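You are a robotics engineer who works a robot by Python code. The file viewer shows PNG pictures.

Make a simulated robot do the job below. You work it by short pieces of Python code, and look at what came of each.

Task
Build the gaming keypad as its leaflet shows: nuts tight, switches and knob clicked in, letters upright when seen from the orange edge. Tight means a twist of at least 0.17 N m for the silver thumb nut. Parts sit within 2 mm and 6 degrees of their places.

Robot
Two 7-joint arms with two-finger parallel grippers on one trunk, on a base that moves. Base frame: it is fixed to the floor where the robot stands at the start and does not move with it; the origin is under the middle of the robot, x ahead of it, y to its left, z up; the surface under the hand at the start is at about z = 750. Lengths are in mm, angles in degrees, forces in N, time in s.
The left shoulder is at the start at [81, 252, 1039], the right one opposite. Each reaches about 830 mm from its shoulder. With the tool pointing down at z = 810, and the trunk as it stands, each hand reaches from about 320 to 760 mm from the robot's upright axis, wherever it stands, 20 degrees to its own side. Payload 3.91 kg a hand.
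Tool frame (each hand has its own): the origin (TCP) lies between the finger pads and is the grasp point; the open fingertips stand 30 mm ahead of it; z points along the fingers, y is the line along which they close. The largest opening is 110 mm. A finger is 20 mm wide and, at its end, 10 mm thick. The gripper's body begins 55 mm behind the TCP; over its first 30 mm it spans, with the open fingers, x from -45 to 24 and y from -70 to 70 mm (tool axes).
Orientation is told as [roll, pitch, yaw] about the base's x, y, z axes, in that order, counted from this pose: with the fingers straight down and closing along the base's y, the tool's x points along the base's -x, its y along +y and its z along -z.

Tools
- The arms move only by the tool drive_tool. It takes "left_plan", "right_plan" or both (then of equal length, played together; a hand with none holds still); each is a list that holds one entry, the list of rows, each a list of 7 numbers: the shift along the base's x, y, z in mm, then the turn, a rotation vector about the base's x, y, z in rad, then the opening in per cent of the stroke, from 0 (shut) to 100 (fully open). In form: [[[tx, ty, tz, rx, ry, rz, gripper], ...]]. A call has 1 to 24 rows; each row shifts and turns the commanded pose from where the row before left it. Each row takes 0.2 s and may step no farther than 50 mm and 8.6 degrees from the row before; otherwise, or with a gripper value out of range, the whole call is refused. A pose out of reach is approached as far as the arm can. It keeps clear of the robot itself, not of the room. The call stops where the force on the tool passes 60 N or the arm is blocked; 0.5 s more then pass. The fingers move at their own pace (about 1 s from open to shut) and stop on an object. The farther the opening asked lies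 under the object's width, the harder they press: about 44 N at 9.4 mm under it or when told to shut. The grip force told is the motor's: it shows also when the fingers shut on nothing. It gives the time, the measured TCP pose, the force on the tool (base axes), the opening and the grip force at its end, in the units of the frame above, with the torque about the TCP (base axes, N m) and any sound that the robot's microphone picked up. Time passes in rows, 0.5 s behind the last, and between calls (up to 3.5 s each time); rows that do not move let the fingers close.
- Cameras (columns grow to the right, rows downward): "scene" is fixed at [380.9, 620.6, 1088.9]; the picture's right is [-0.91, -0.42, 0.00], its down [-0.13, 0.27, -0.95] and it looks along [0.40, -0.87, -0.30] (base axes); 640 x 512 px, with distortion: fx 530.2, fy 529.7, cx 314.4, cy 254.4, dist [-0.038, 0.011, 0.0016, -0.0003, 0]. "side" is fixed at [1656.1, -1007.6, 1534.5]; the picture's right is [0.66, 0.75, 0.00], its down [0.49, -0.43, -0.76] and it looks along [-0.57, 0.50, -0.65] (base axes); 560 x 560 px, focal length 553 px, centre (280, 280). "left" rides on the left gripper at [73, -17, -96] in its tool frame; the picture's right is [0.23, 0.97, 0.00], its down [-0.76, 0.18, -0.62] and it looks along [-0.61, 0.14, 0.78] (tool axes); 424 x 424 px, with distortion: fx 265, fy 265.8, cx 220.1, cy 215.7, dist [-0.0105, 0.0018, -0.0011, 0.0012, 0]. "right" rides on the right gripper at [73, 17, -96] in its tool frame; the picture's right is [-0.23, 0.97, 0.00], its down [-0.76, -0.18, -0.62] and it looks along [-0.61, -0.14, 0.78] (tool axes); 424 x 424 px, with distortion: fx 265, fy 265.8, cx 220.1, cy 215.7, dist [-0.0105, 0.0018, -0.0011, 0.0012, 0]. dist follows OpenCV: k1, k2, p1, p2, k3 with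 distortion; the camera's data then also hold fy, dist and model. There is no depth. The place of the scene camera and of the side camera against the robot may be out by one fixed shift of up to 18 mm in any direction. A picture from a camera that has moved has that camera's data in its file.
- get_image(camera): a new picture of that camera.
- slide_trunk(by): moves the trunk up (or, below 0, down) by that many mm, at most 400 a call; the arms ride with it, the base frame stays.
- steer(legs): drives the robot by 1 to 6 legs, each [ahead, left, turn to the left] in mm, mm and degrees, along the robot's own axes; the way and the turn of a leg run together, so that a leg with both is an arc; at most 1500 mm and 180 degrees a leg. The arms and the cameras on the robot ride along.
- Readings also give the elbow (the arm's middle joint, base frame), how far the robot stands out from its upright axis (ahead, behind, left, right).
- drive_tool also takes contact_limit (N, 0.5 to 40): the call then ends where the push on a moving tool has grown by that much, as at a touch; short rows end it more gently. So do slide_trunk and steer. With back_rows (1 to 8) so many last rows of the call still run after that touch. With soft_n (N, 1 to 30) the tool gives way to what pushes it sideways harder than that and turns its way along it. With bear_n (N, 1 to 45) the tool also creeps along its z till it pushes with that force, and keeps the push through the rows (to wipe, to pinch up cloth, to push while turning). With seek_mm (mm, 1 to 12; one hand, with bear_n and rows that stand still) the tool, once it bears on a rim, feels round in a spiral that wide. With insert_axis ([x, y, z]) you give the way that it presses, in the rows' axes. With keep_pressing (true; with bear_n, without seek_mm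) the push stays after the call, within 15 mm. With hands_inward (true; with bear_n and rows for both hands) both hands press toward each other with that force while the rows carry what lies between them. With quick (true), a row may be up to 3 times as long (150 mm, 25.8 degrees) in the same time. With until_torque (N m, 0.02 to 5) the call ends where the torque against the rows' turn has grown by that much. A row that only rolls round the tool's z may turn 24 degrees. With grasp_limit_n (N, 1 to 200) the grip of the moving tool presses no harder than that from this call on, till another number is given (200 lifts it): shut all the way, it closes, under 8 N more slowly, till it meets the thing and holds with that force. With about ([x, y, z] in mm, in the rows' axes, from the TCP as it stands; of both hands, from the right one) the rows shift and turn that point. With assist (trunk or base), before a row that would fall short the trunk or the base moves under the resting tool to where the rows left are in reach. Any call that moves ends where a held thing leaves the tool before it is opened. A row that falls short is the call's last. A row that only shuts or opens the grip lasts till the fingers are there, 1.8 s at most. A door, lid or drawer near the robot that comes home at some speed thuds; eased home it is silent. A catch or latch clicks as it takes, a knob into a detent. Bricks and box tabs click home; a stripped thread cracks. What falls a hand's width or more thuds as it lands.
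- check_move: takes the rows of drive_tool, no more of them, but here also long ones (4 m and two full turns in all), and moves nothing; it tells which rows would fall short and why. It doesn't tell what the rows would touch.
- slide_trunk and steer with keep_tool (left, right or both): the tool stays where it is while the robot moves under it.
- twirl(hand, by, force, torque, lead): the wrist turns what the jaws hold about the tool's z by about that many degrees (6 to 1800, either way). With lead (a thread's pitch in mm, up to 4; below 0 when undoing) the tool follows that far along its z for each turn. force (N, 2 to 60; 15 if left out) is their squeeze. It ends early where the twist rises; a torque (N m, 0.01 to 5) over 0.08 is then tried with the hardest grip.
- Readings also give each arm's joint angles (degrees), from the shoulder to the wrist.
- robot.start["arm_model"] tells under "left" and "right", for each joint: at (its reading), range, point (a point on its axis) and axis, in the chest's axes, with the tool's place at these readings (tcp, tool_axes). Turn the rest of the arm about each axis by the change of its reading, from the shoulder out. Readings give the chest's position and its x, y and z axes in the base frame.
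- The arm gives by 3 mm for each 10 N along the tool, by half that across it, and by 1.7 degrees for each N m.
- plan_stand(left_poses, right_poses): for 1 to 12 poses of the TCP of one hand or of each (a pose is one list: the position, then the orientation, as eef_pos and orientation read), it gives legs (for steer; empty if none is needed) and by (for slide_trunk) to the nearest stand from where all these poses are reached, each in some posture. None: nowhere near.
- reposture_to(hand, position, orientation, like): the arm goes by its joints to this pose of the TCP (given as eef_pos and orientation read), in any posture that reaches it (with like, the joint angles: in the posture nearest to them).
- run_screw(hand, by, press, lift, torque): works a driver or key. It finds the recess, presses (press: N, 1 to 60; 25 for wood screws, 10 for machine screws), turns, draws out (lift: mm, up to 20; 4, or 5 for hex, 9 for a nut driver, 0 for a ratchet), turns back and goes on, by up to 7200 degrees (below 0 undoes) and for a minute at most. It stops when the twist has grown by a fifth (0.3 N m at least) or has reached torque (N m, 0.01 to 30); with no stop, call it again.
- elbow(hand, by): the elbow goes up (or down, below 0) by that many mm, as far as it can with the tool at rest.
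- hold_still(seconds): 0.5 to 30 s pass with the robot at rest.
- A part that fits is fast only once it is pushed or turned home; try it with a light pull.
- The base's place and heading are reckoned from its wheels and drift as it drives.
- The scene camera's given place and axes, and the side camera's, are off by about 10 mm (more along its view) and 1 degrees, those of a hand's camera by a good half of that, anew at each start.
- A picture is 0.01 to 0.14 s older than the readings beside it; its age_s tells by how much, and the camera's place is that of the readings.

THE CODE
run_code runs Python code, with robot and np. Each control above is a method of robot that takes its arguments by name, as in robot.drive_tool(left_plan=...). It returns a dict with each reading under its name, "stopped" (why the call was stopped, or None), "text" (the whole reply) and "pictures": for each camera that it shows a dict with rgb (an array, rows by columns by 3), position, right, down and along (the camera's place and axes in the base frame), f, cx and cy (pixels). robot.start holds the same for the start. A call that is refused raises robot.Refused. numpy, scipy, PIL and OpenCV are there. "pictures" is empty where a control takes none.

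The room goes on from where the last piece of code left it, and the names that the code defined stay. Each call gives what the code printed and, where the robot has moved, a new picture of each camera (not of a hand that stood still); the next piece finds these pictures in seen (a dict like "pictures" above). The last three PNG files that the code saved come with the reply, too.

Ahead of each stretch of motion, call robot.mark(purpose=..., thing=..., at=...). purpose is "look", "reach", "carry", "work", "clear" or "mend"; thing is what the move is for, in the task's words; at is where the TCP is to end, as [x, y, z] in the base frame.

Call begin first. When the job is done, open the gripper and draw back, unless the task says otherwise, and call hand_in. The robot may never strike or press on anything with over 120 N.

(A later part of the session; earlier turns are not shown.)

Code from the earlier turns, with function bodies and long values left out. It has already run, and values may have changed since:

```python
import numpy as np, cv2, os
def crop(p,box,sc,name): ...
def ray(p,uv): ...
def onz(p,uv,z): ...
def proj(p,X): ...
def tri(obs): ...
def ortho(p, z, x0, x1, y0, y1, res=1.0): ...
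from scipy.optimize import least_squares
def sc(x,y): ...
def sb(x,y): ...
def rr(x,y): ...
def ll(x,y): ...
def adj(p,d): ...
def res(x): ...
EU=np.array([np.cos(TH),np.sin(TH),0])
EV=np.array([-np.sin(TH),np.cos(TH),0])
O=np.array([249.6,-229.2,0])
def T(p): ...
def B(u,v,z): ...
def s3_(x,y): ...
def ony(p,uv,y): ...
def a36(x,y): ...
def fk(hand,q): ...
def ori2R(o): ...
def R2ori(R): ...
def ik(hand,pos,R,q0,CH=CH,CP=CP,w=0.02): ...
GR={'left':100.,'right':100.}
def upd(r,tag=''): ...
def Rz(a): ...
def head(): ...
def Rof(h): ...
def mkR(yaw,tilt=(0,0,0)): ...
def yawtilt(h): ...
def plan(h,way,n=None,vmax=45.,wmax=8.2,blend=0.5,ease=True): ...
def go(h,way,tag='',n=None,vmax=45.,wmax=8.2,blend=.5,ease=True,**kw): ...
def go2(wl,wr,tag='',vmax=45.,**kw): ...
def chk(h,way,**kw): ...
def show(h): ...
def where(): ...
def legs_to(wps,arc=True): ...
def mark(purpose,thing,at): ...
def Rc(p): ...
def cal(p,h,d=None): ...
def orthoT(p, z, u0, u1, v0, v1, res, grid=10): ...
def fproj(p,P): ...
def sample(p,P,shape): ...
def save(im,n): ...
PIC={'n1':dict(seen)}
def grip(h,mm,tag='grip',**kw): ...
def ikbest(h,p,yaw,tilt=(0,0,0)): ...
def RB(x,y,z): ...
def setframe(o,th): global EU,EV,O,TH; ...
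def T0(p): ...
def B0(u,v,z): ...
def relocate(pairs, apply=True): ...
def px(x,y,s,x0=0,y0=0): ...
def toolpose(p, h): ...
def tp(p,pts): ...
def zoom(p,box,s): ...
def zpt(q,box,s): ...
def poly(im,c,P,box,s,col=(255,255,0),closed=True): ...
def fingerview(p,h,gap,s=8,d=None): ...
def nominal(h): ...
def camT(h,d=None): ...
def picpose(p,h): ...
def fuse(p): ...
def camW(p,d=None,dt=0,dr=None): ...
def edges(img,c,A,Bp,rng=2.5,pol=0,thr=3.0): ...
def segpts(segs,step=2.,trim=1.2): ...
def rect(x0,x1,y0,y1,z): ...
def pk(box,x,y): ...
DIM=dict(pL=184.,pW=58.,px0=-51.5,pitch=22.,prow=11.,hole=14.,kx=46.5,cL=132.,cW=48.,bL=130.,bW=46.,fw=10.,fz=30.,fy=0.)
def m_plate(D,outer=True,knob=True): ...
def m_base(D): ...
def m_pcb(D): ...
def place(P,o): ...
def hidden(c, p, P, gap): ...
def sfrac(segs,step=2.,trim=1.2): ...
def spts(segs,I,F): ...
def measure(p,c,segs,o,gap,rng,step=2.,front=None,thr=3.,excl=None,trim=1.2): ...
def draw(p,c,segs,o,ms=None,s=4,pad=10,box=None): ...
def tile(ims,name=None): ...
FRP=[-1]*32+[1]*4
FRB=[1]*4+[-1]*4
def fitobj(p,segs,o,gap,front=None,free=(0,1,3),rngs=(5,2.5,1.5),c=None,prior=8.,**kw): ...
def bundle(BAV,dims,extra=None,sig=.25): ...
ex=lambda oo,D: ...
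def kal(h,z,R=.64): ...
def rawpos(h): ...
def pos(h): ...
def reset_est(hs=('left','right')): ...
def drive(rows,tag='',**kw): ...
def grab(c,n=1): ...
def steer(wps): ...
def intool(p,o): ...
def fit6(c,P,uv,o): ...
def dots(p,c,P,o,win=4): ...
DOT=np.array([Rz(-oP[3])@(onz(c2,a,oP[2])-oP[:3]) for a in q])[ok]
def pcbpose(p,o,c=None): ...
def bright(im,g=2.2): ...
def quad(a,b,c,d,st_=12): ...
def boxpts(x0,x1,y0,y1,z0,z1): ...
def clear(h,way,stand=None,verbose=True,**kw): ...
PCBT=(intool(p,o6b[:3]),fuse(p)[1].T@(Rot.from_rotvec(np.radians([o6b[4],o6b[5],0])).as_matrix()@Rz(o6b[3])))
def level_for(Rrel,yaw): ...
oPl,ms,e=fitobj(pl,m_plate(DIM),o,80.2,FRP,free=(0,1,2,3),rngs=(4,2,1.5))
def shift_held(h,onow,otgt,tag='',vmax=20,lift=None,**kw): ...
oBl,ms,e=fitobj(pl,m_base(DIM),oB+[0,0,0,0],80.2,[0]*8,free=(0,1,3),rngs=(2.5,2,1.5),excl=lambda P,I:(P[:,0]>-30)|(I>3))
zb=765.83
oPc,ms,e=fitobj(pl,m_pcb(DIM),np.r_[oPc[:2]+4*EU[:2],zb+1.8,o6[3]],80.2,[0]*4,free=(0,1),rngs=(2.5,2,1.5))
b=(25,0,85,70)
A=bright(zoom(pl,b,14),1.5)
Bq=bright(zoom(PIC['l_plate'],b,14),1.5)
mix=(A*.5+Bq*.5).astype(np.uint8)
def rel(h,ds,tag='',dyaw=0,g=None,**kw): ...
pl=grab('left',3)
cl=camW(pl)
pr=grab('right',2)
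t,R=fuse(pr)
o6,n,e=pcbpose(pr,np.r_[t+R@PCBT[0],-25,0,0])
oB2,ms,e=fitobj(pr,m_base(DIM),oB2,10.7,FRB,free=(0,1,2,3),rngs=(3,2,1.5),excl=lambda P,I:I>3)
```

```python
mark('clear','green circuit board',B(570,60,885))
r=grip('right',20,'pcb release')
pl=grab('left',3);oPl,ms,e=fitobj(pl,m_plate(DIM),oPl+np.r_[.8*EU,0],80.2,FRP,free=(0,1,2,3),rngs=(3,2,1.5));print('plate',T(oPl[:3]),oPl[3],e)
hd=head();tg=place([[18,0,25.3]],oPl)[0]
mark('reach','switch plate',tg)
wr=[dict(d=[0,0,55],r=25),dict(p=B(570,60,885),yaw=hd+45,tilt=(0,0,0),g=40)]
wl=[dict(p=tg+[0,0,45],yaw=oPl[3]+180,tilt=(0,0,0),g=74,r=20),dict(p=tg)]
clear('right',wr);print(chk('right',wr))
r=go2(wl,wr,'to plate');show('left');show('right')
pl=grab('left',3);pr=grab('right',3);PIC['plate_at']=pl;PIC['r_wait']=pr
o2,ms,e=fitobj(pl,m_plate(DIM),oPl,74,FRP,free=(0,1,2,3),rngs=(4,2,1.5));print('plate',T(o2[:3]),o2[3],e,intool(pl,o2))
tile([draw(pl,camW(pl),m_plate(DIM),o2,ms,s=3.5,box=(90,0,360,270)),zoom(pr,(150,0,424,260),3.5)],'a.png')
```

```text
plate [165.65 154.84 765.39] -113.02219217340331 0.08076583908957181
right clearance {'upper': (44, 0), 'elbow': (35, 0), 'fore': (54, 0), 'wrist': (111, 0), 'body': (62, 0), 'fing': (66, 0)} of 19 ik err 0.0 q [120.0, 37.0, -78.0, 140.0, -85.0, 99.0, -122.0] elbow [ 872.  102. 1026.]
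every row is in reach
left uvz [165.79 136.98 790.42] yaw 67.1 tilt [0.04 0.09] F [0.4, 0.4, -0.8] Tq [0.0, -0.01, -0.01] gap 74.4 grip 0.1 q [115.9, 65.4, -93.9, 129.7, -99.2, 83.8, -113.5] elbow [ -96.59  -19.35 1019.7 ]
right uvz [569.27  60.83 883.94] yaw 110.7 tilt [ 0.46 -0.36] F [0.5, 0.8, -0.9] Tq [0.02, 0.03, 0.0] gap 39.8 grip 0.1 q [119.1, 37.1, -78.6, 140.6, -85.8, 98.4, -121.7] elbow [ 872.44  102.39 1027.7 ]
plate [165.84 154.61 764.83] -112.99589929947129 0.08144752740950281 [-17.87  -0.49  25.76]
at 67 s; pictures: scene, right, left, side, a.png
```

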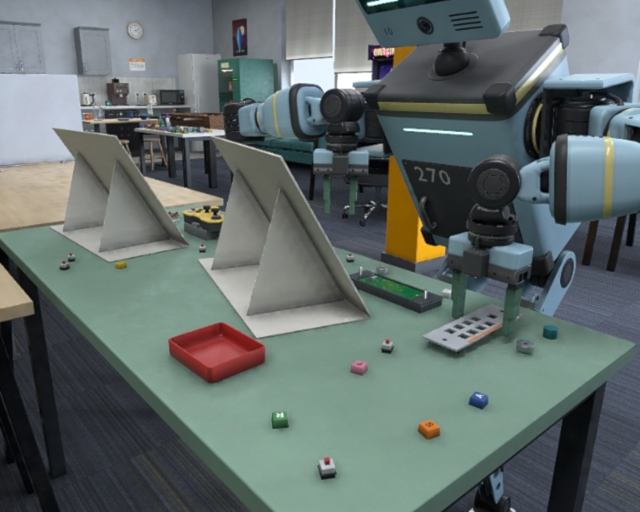

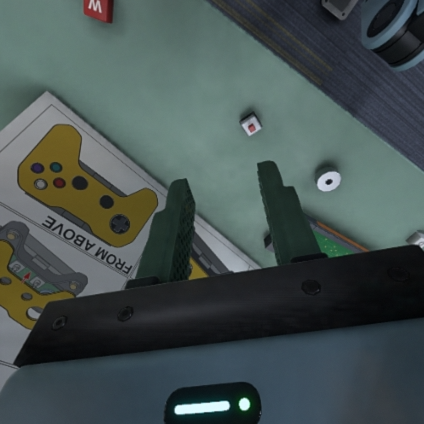

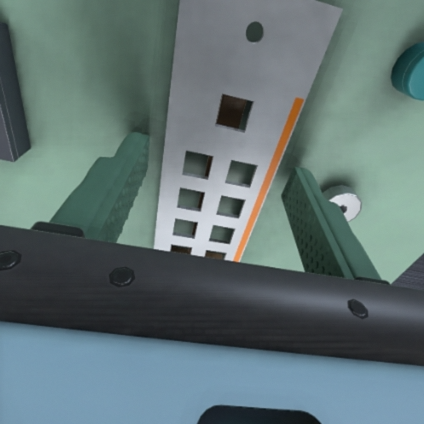

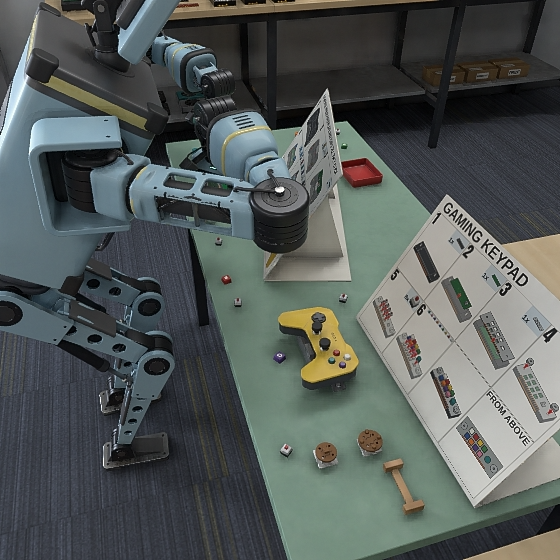

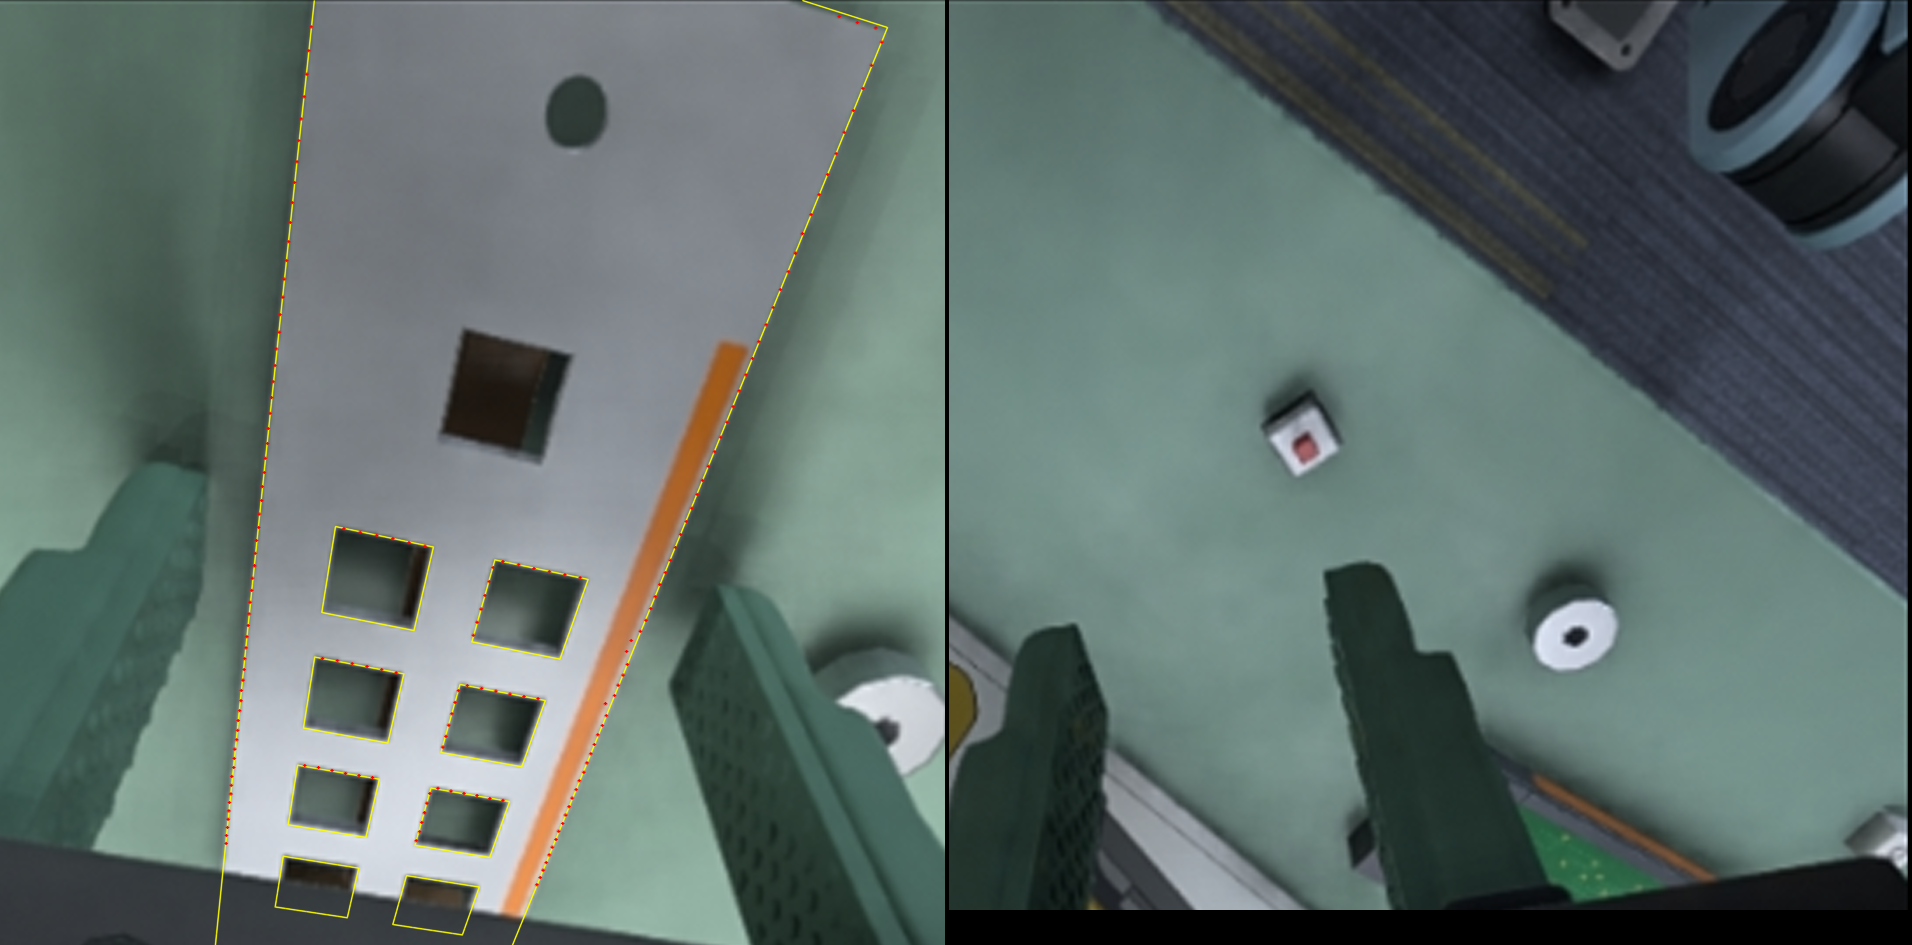

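```python
def circ(x,y,r,z=0,n=16):
    a=np.linspace(0,2*np.pi,n+1);P=np.c_[x+r*np.cos(a),y+r*np.sin(a),np.full(n+1,z)];return [(tuple(P[i]),tuple(P[i+1])) for i in range(n)]
def fitparam(p,c,mf,x0,o,gap=None,rngs=(3,2,1.5),step=1.,trim=.3,sel=None,thr=3.,prior=5.,W=None):
    """mf(x)->segs in the frame o"""
    x=np.array(x0,float)
    for rng in rngs:
        segs=mf(x);I,F,q,n=measure(p,c,segs,o,gap,rng,step=step,trim=trim,thr=thr,excl=sel);xs=x.copy()
        s=least_squares(lambda x:np.r_[((fproj(c,place(spts(mf(x),I,F),o))-q)*n).sum(1),(x-xs)/prior],x,loss='cauchy',f_scale=.2*rng);x=s.x
    return x,(I,F,q,n),np.median(np.abs(s.fun[:-len(x)]))
c=camW(pl)
print('stud hole',fitparam(pl,c,lambda x:circ(*x),[78,0,3.4],o2)[::2])
print('knob hole',fitparam(pl,c,lambda x:rect(x[0],x[1],x[2],x[3],0),[39.6,53.6,-7,7],o2,trim=1.5)[::2])
for i in(3,2):
  for sg in(-1,1):
    a=DIM['px0']+22*i;b=sg*11.5;print(i,sg,fitparam(pl,c,lambda x:rect(x[0],x[1],x[2],x[3],0),[a-6,a+7,b-7,b+7],o2,trim=1.5)[::2])
r=grip('left',0);show('left')
oBw=np.r_[B(359.4,128.5,765.8),-25.1]
mark('carry','switch plate',place([[18,0,27]],oBw)[0])
way=[dict(d=[0,0,45],r=30),dict(p=place([[18,0,25.8+42]],oBw)[0],yaw=oBw[3]+180)]
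clear('left',way)
r=go('left',way,'plate carry',vmax=35);show('left')
pl=grab('left',3);PIC['plate_over']=pl;c=camW(pl);t,R=fuse(pl)
o=np.r_[t+R@intool(PIC['plate_at'],o2),oBw[3],0,0]
oH,ms,e=fitobj(pl,m_plate(DIM),o,57.5,FRP,free=(0,1,2,3,4,5),rngs=(4,2,1.5));print('plate',T(oH[:3]),oH[3:],e,intool(pl,oH))
tile([draw(pl,c,m_plate(DIM),oH,ms,s=3.5,box=(90,0,360,270)),zoom(grab('right',2),(220,150,424,270),4)],'a.png')
```

```text
stud hole (array([77.7 ,  0.1 ,  3.36]), np.float64(0.07314317937816597))
knob hole (array([40.64, 53.8 , -6.79,  6.94]), np.float64(0.053920327859979134))
3 -1 (array([ 10.91,  24.66, -18.23,  -4.52]), np.float64(0.044575704522212795))
3 1 (array([10.9 , 24.66,  4.77, 18.4 ]), np.float64(0.042839866077278785))
2 -1 (array([-10.97,   2.71, -18.16,  -4.53]), np.float64(0.05274959359645576))
2 1 (array([-10.97,   2.73,   4.78,  18.42]), np.float64(0.05175691706376105))
left uvz [165.79 136.84 790.52] yaw 67.1 tilt [0.04 0.09] F [0.4, -0.5, -0.4] Tq [-0.05, -0.01, -0.01] gap 57.5 grip 43.6 q [115.9, 65.4, -93.9, 129.8, -99.2, 83.8, -113.5] elbow [ -96.59  -19.35 1019.7 ]
left clearance {'upper': (293, 12), 'elbow': (284, 12), 'fore': (161, 12), 'wrist': (123, 12), 'body': (75, 12), 'fing': (89, 12)} of 13 ik err 0.0 q [119.0, 26.0, -89.0, 122.0, -94.0, 91.0, 5.0] elbow [  69.  127. 1020.]
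left uvz [377.22 128.17 832.44] yaw 154.8 tilt [ 0.36 -0.17] F [-0.3, 0.1, -0.5] Tq [-0.02, -0.01, 0.01] gap 57.5 grip 43.9 q [121.2, 26.8, -90.6, 122.8, -93.1, 89.7, 5.2] elbow [  70.77  128.12 1029.7 ]
plate [359.   127.82 806.58] [-25.38   0.29  -0.31] 0.11697949796254958 [-18.13   0.36  26.07]
at 71 s; pictures: scene, left, side, a.png
```

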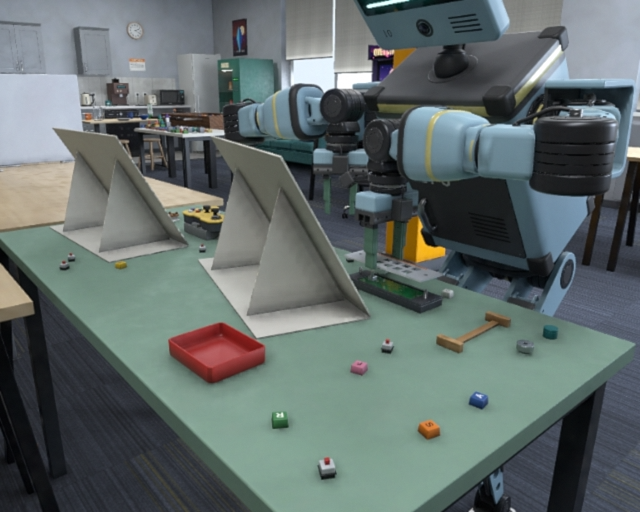

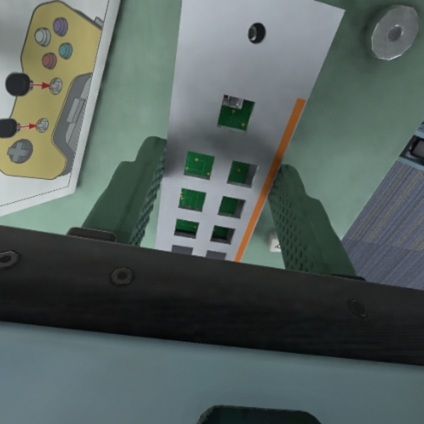

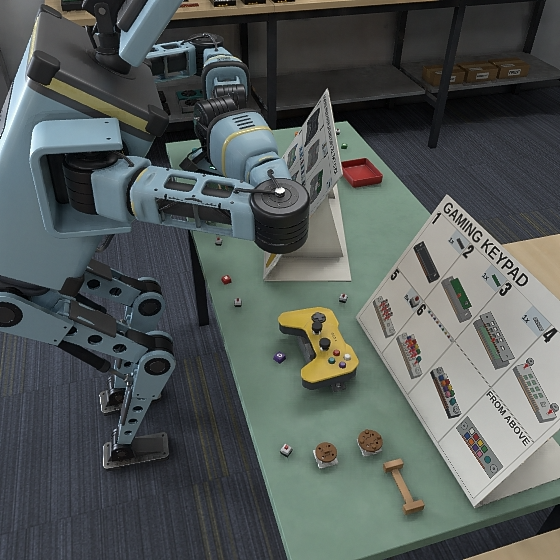

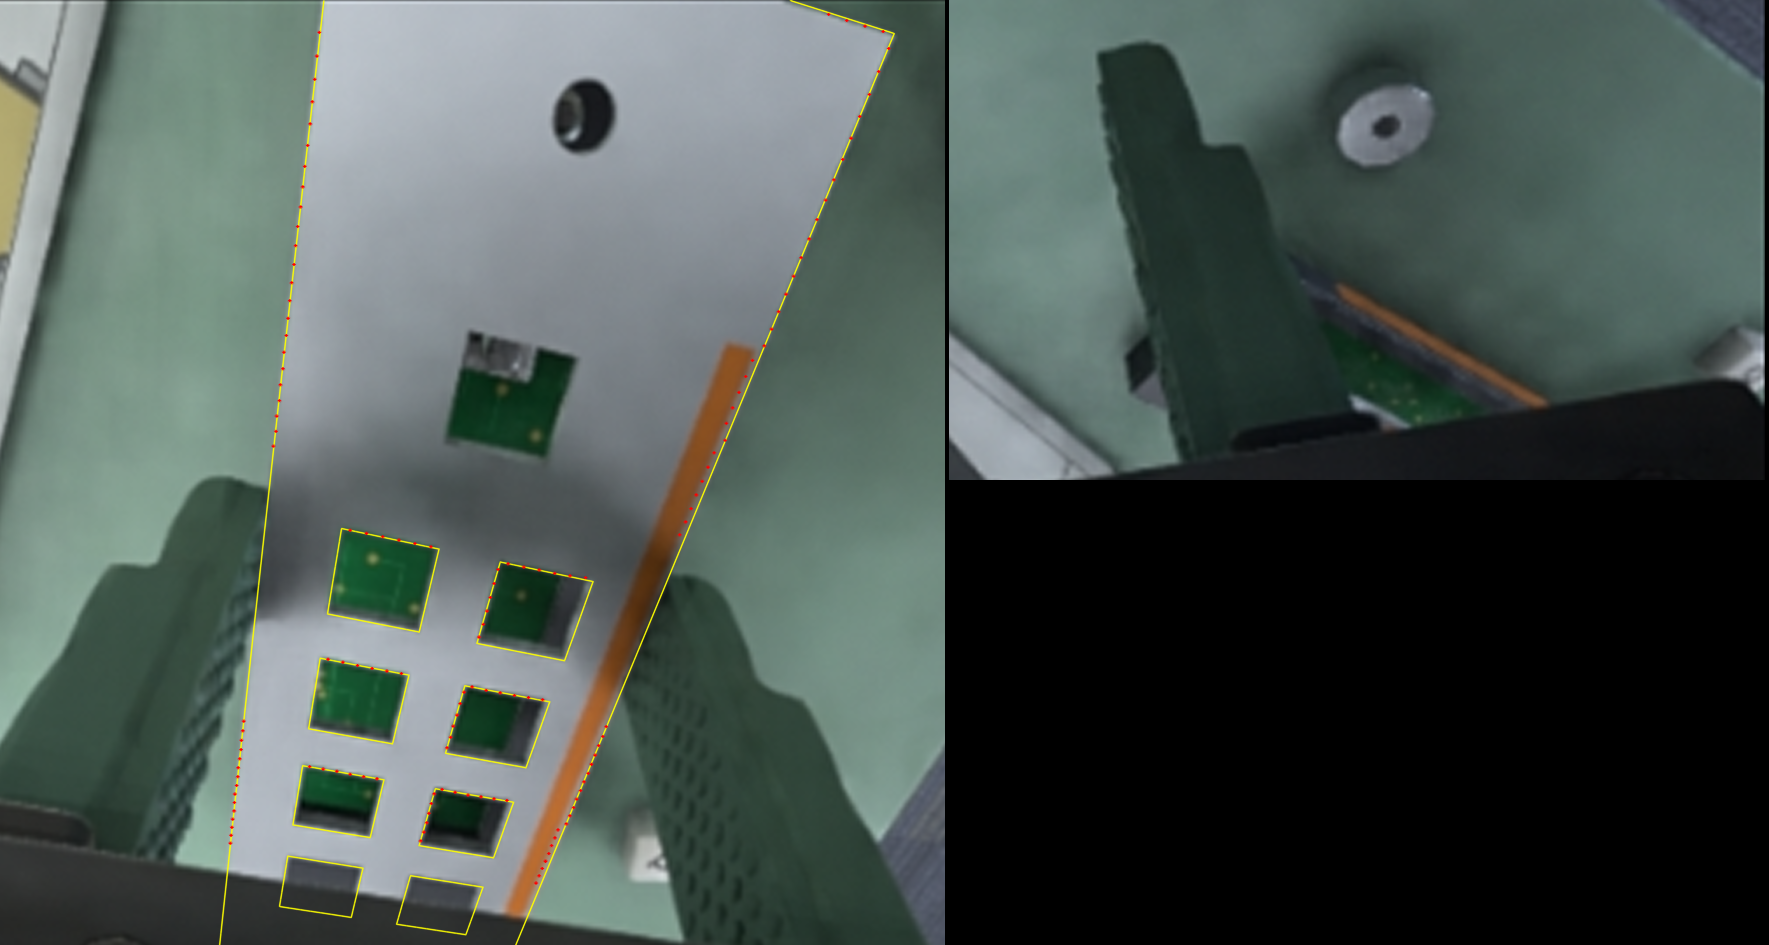

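```python
c0=camW(PIC['pcb_low_l'])
for z in(10,12,14,16): print(z,Rz(-oBl[3])@(onz(c0,(64.0,25.0),oBl[2]+z)-oBl[:3]))
print('stud foot',Rz(-oBl[3])@(onz(c0,px(688,342,14,25,0),oBl[2])-oBl[:3]))
b=(235,15,280,55);im=bright(zoom(pl,b,18),1.8)
for z in(0,13):
    for a_,b_ in circ(78,0,3,z): poly(im,c,place([a_,b_],oBw),b,18,(255,255,0) if z else (0,255,255),False)
b2=(165,140,270,250);im2=bright(zoom(pl,b2,8),1.8)
for a_,b_ in m_base(DIM): poly(im2,c,place(np.linspace(a_,b_,9),oBw),b2,8,(255,255,0),False)
for q in zpt(fproj(c,place(DOT+[0,0,-2.4],oBw)),np.array(b2),8): cv2.circle(im2,tuple(q.round().astype(int)),6,(255,0,0),1)
tile([im,im2],'a.png')
```

```text
10 [-76.18   0.93  10.  ]
12 [-77.08   0.58  12.  ]
14 [-77.98   0.23  14.  ]
16 [-78.87  -0.11  16.  ]
stud foot [-78.49   0.26   0.  ]
at 71 s; pictures: a.png
```

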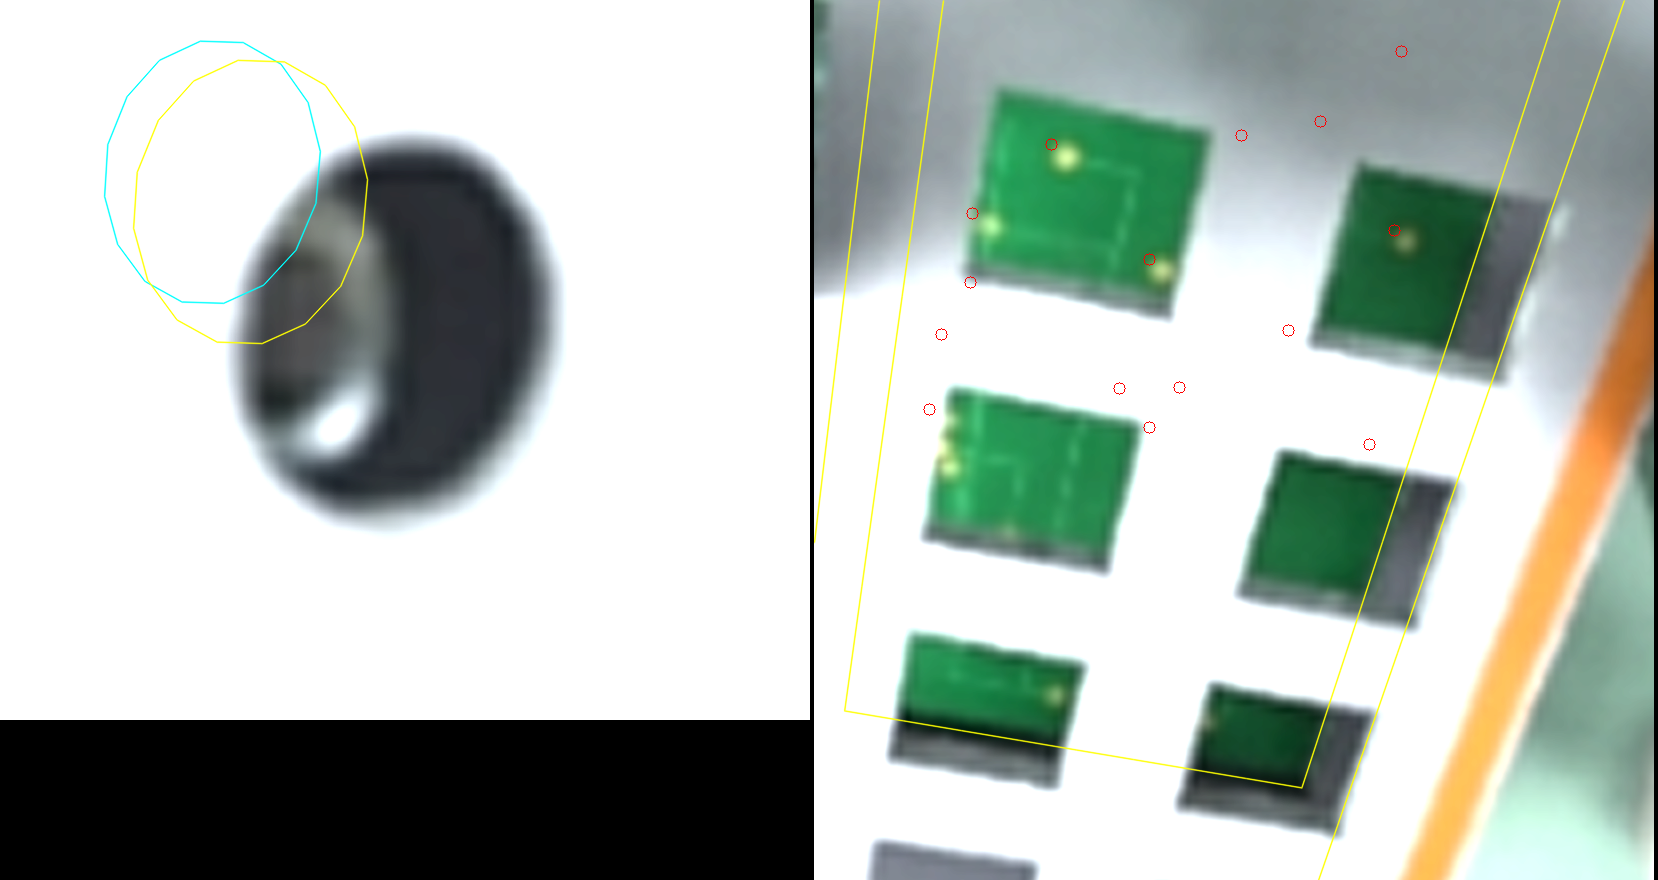

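```python
stud=onz(c,px(283,325,18,235,15),oBw[2]+14);print('stud',Rz(-oBw[3])@(stud-oBw[:3]))
dd=[(1066-814,157),(991-814,226),(1162-814,270),(1405-814,240)]
for x,y in dd:
    q=Rz(-oBw[3])@(onz(c,px(x,y,8,165,140),oBw[2]-2.4)-oBw[:3]);k=np.argmin(np.linalg.norm(DOT[:,:2]-q[:2],axis=1));print(DOT[k,:2],q[:2]-DOT[k,:2])
for x,y in[(1492-814,200),(1463-814,350),(1405-814,480),(1372-814,600),(1322-814,715)]: print('rim',Rz(-oBw[3])@(onz(c,px(x,y,8,165,140),oBw[2]-2.4)-oBw[:3]))
oBw2=np.r_[oBw[:3]-1.9*EU-.6*EV,oBw[3]]
r=shift_held('left',oH,oBw2+[0,0,17.8,0],'plate lower',vmax=14);show('left')
pl=grab('left',3);PIC['plate_low']=pl;c=camW(pl);t,R=fuse(pl)
oH2,ms,e=fitobj(pl,m_plate(DIM),np.r_[t+R@intool(PIC['plate_over'],oH),oBw[3],0,0],57.5,FRP,free=(0,1,2,3,4,5),rngs=(3,2,1.5));print('plate',T(oH2[:3]),oH2[3:],e,intool(pl,oH2))
def basecheck(pl,c,oBw):
    b=(235,15,280,55);im=bright(zoom(pl,b,18),1.5)
    for r_,z in((3,13),(2,14)):
        for a_,b_ in circ(78,0,r_,z): poly(im,c,place([a_,b_],oBw),b,18,(255,255,0),False)
    b2=(165,90,270,260);im2=bright(zoom(pl,b2,6),1.6)
    for a_,b_ in m_base(DIM): poly(im2,c,place(np.linspace(a_,b_,9),oBw),b2,6,(255,255,0),False)
    for q in zpt(fproj(c,place(DOT+[0,0,-2.4],oBw)),np.array(b2),6): cv2.circle(im2,tuple(q.round().astype(int)),6,(255,0,0),1)
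    tile([im,im2],'a.png')
basecheck(pl,c,oBw2)
ps=grab('scene',4);save(bright(zoom(ps,(340,255,455,320),12),1.5),'b.png')
```

```text
stud [75.77 -1.47 14.  ]
[-0.48 13.5 ] [-0.89 -1.4 ]
[-8.39 19.15] [-0.89 -1.77]
[-9.39  3.35] [-0.84 -1.33]
[ -1.83 -16.94] [-0.78 -1.16]
rim [  2.78 -24.4   -2.4 ]
rim [-12.23 -26.17  -2.4 ]
rim [-27.24 -24.83  -2.4 ]
rim [-41.94 -25.45  -2.4 ]
rim [-57.75 -24.25  -2.4 ]
left uvz [375.4  128.04 809.7 ] yaw 155.3 tilt [-0.05  0.13] F [-0.3, -0.3, -0.3] Tq [-0.03, -0.03, 0.0] gap 57.5 grip 44.2 q [118.9, 26.9, -92.5, 122.0, -95.9, 88.5, 5.0] elbow [  66.31  126.08 1016.1 ]
plate [357.61 128.1  783.83] [-24.88  -0.01   0.09] 0.07984735086401054 [-18.08   0.38  25.94]
at 72 s; pictures: scene, left, side, a.png, b.png
```

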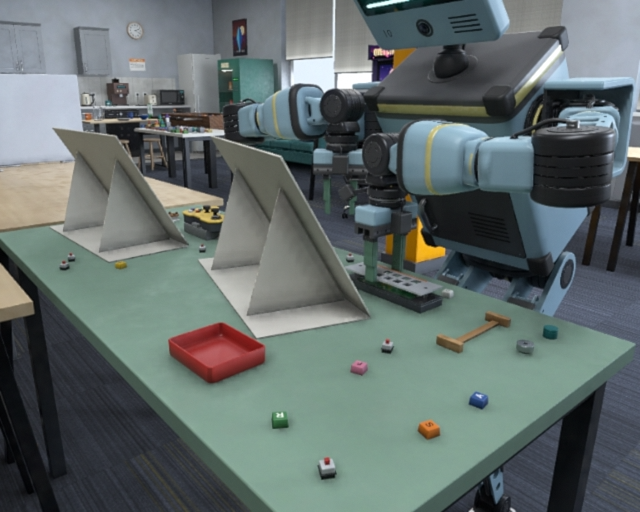

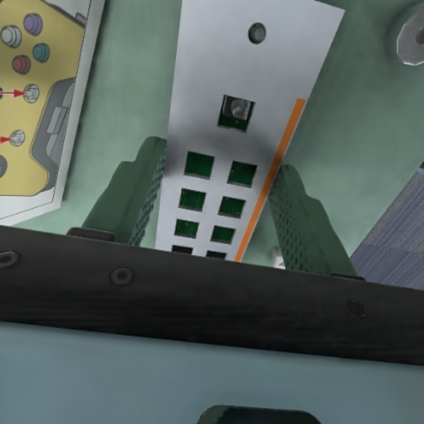

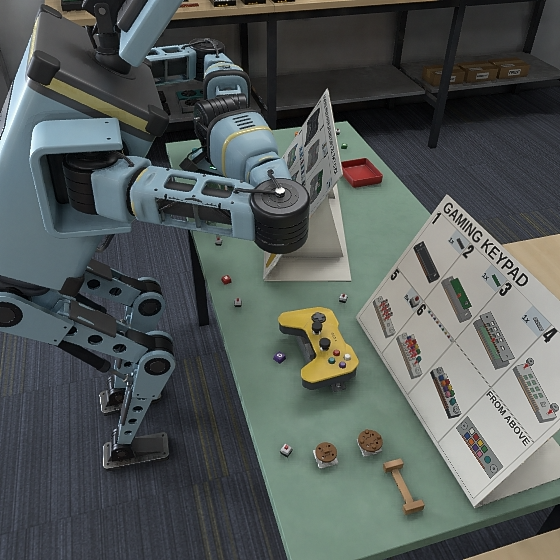

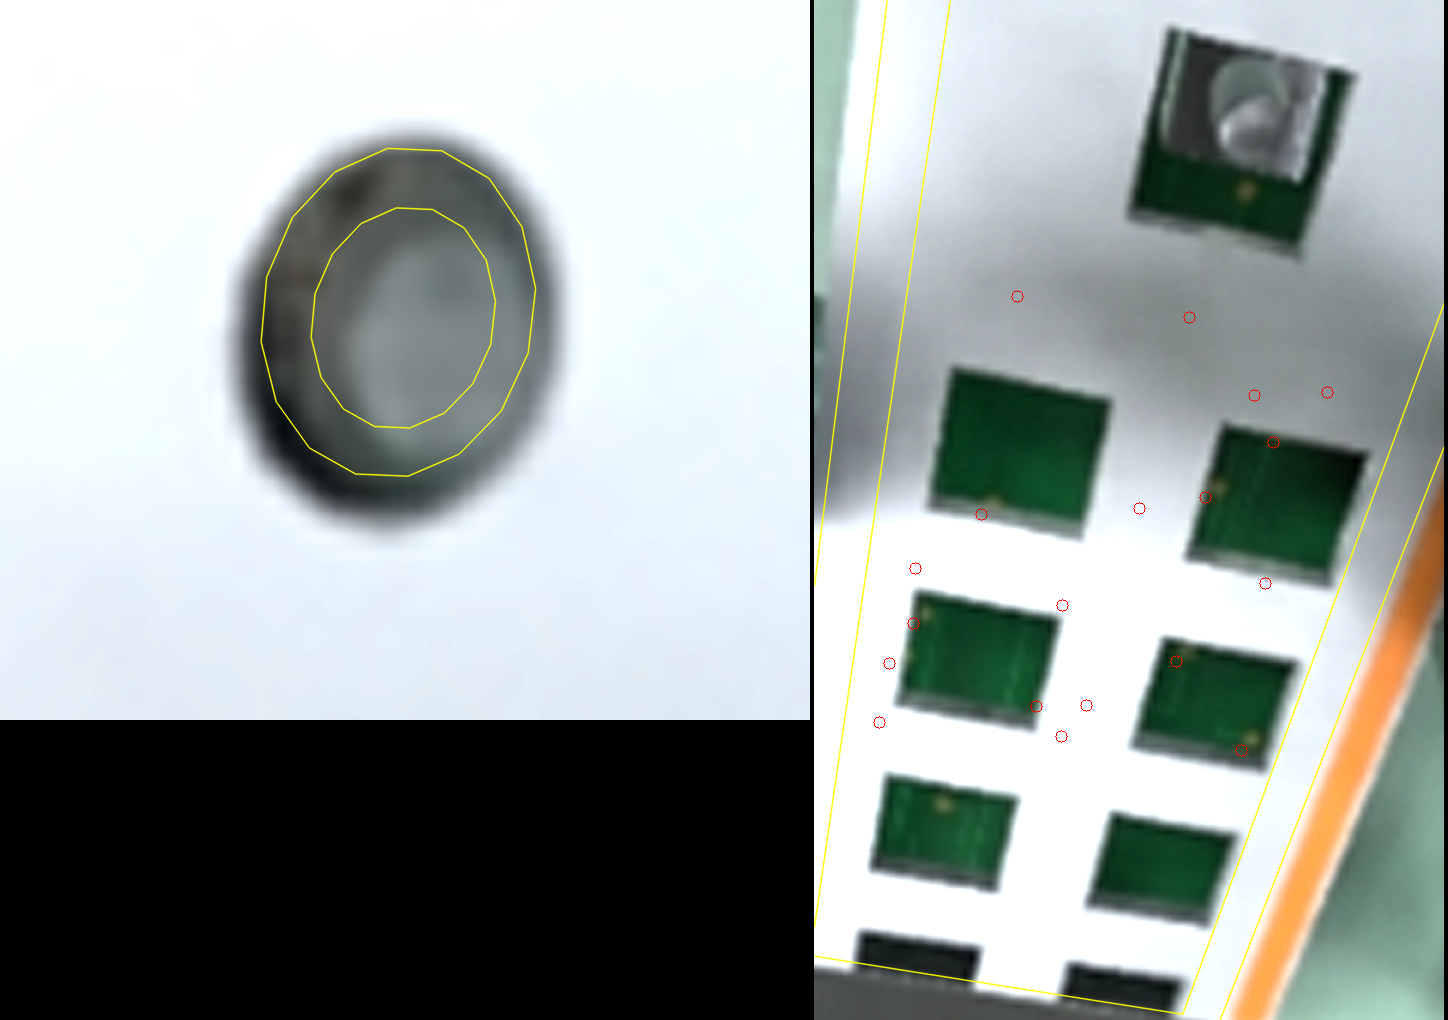

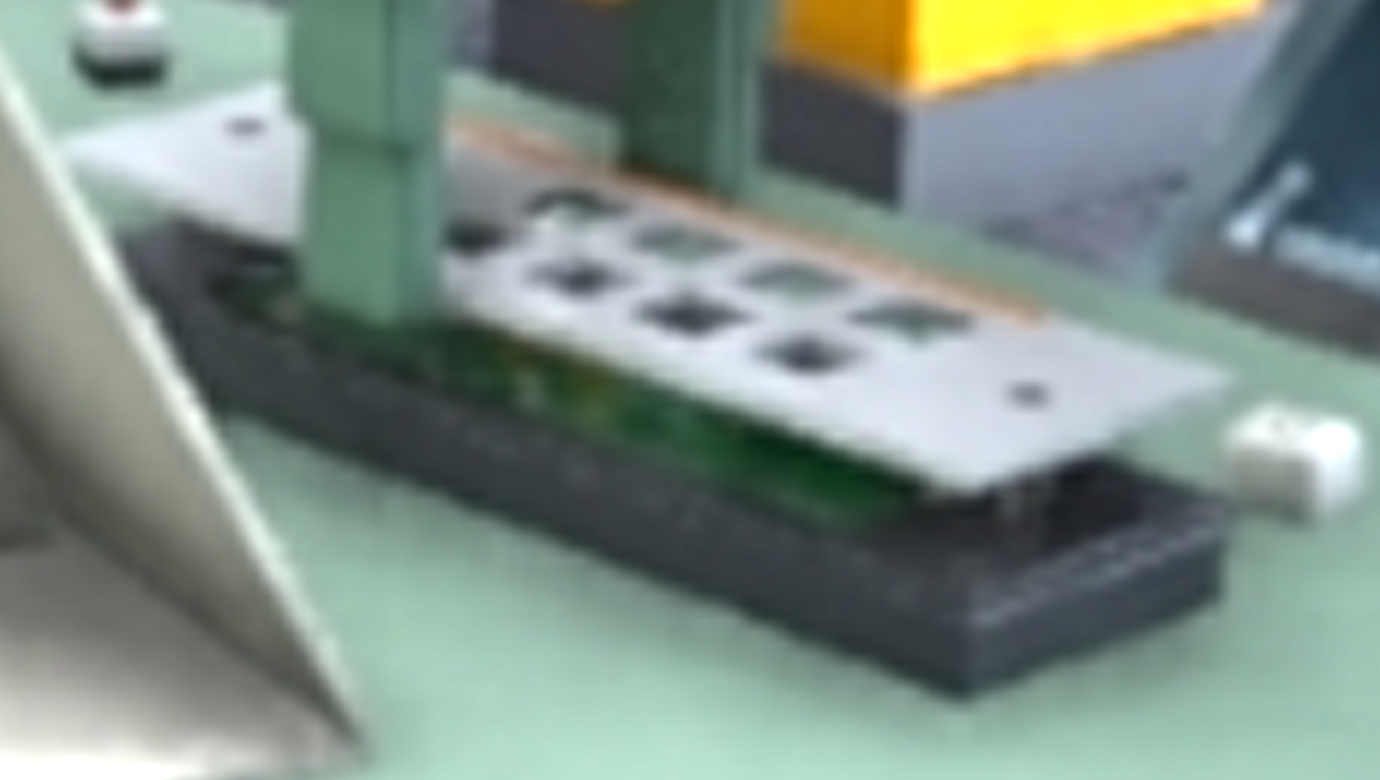

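```python
stud=onz(c,px(442,345,18,235,15),oBw2[2]+14)
hx,_,_=fitparam(pl,c,lambda x:circ(*x),[77.7,0,3.4],oH2);hole=place([[hx[0],hx[1],0]],oH2)[0]
print('stud',T(stud),'hole',T(hole))
dy=-25.05-oH2[3];lev=hole-pos('left');lev[2]=0
d=stud-hole-(Rz(dy)@lev-lev);d[2]=0;print(T(d+O),dy)
r=rel('left',[d+[0,0,-.5],[0,0,-1.],[0,0,-1.]]+[[0,0,-1.5]]*3+[[0,0,-2.]]*6,'plate on',dyaw=dy,contact_limit=4);show('left')
pl=grab('left',3);PIC['plate_on']=pl;c=camW(pl);t,R=fuse(pl)
oH3,ms,e=fitobj(pl,m_plate(DIM),np.r_[t+R@intool(PIC['plate_low'],oH2),oBw[3],0,0],57.5,FRP,free=(0,1,2,3,4,5),rngs=(3,2,1.5));print('plate',T(oH3[:3]),oH3[3:],e,intool(pl,oH3))
ps=grab('scene',4);tile([bright(zoom(pl,(150,0,350,260),3.5),1.2),bright(zoom(ps,(340,255,455,320),9),1.5)],'a.png')
```

```text
stud [435.23 126.17 779.8 ] hole [435.4  127.68 783.72]
[-0.16 -1.33  0.  ] -0.17150518672054815
STOPPED: stopped in row 11 (left hand): the force on the tool changed by as much as was asked; the commanded pose now lies on the row's line, as far along as the tool got
left uvz [376.19 125.93 797.95] yaw 155.3 tilt [-0.01  0.22] F [0.0, 0.5, -0.3] Tq [-0.02, 0.0, 0.03] gap 57.5 grip 44.1 q [117.6, 26.8, -93.5, 122.0, -97.8, 87.8, 5.1] elbow [  70.77  125.48 1004.7 ]
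plate [357.99 126.82 772.19] [-24.89   0.13   0.12] 0.06602973717045772 [-18.     0.38  25.85]
at 75 s; pictures: scene, left, side, a.png
```

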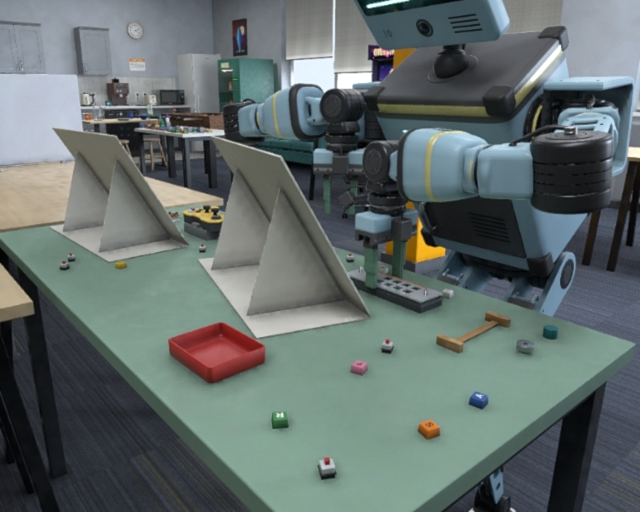

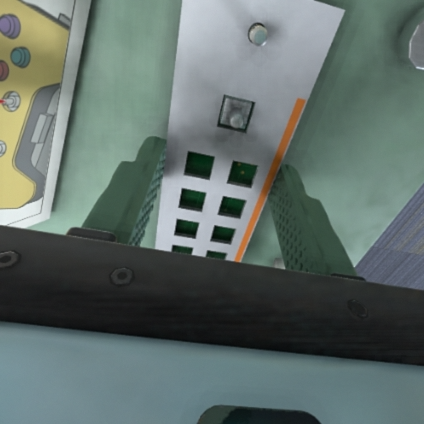

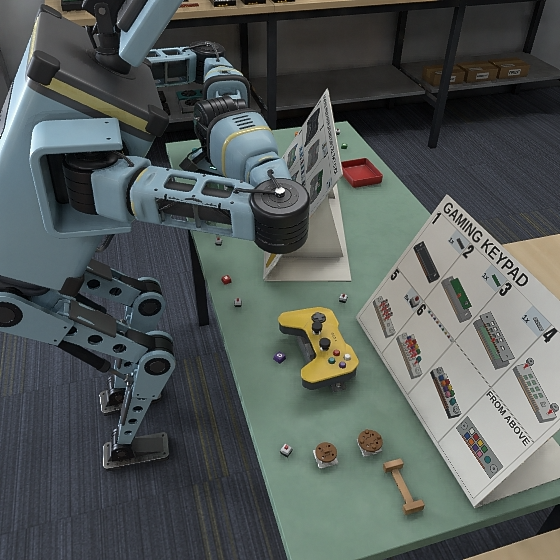

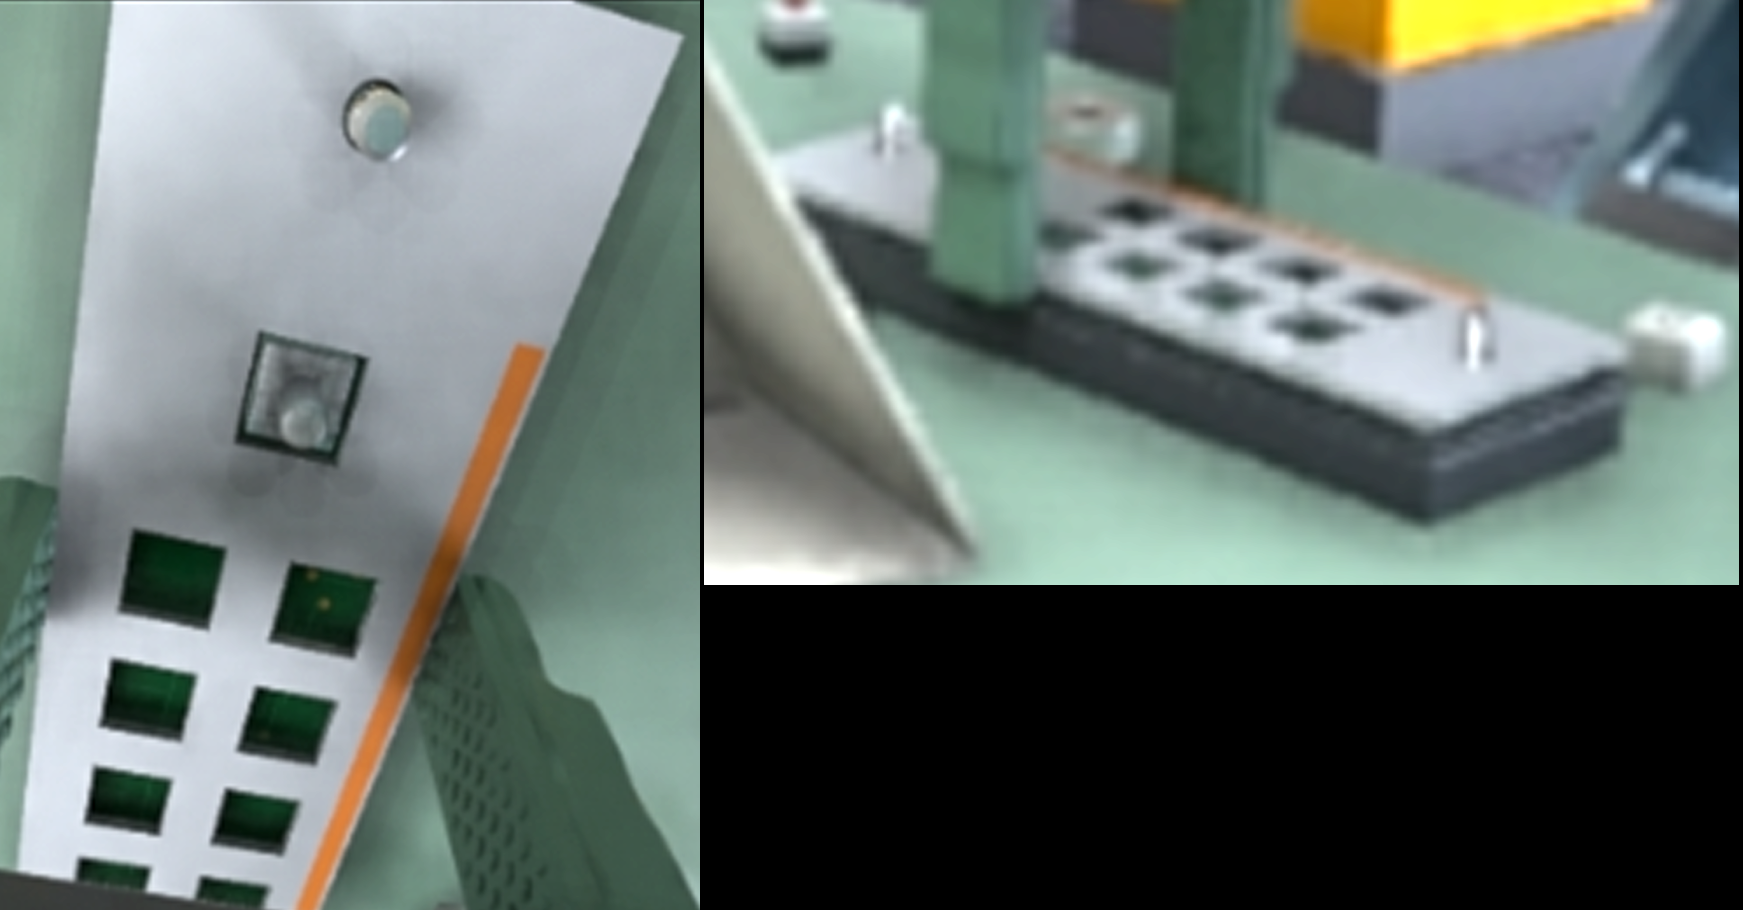

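```python
mark('clear','switch plate',pos('left'))
r=drive({'left':[[0,0,0,0,0,0,66/1.1]]},'plate release');show('left')
pl=grab('left',3);PIC['plate_rel']=pl;c=camW(pl)
oK,ms,e=fitobj(pl,m_plate(DIM),oH3-[0,0,4,0,0,0],66,FRP,free=(0,1,2,3,4,5),rngs=(4,3,2,1.5));print('plate',T(oK[:3]),oK[3:],e,intool(pl,oK))
ps=grab('scene',4);tile([draw(pl,c,m_plate(DIM),oK,ms,s=3.5,box=(150,0,350,260)),bright(zoom(ps,(340,255,455,320),9),1.5)],'a.png')
# the nut, from earlier views
p=PIC['l_plate'];c1=camW(p);ZT=748.3
def m_nut(x): return circ(x[0],x[1],x[2],x[3],20)
n0=onz(c1,(308,114),759);x,ms,e=fitparam(p,c1,lambda x:circ(x[0],x[1],x[2],759,20),[n0[0],n0[1],11],[0,0,0,0]);print(T([x[0],x[1],759]),x[2],e)
tile([bright(zoom(p,(285,90,330,135),12),.9),bright(zoom(PIC['plate_over'],(360,0,424,70),9),1.3),bright(zoom(PIC['pcb_low'],(118,218,165,262),12),1.6)],'b.png')
```

```text
left uvz [376.17 126.72 797.98] yaw 155.3 tilt [-0.01  0.22] F [-0.5, -1.0, 0.0] Tq [-0.01, 0.0, -0.01] gap 66.2 grip 0.1 q [117.6, 26.8, -93.5, 122.0, -97.8, 87.8, 5.1] elbow [  70.77  125.48 1004.7 ]
plate [358.03 126.44 769.49] [-24.88   0.07  -0.19] 0.07717699361027526 [-18.03   0.32  28.56]
[ 87.24 147.06 759.  ] 11.555732540003891 0.1069352511615293
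at 75 s; pictures: scene, left, side, a.png, b.png
```

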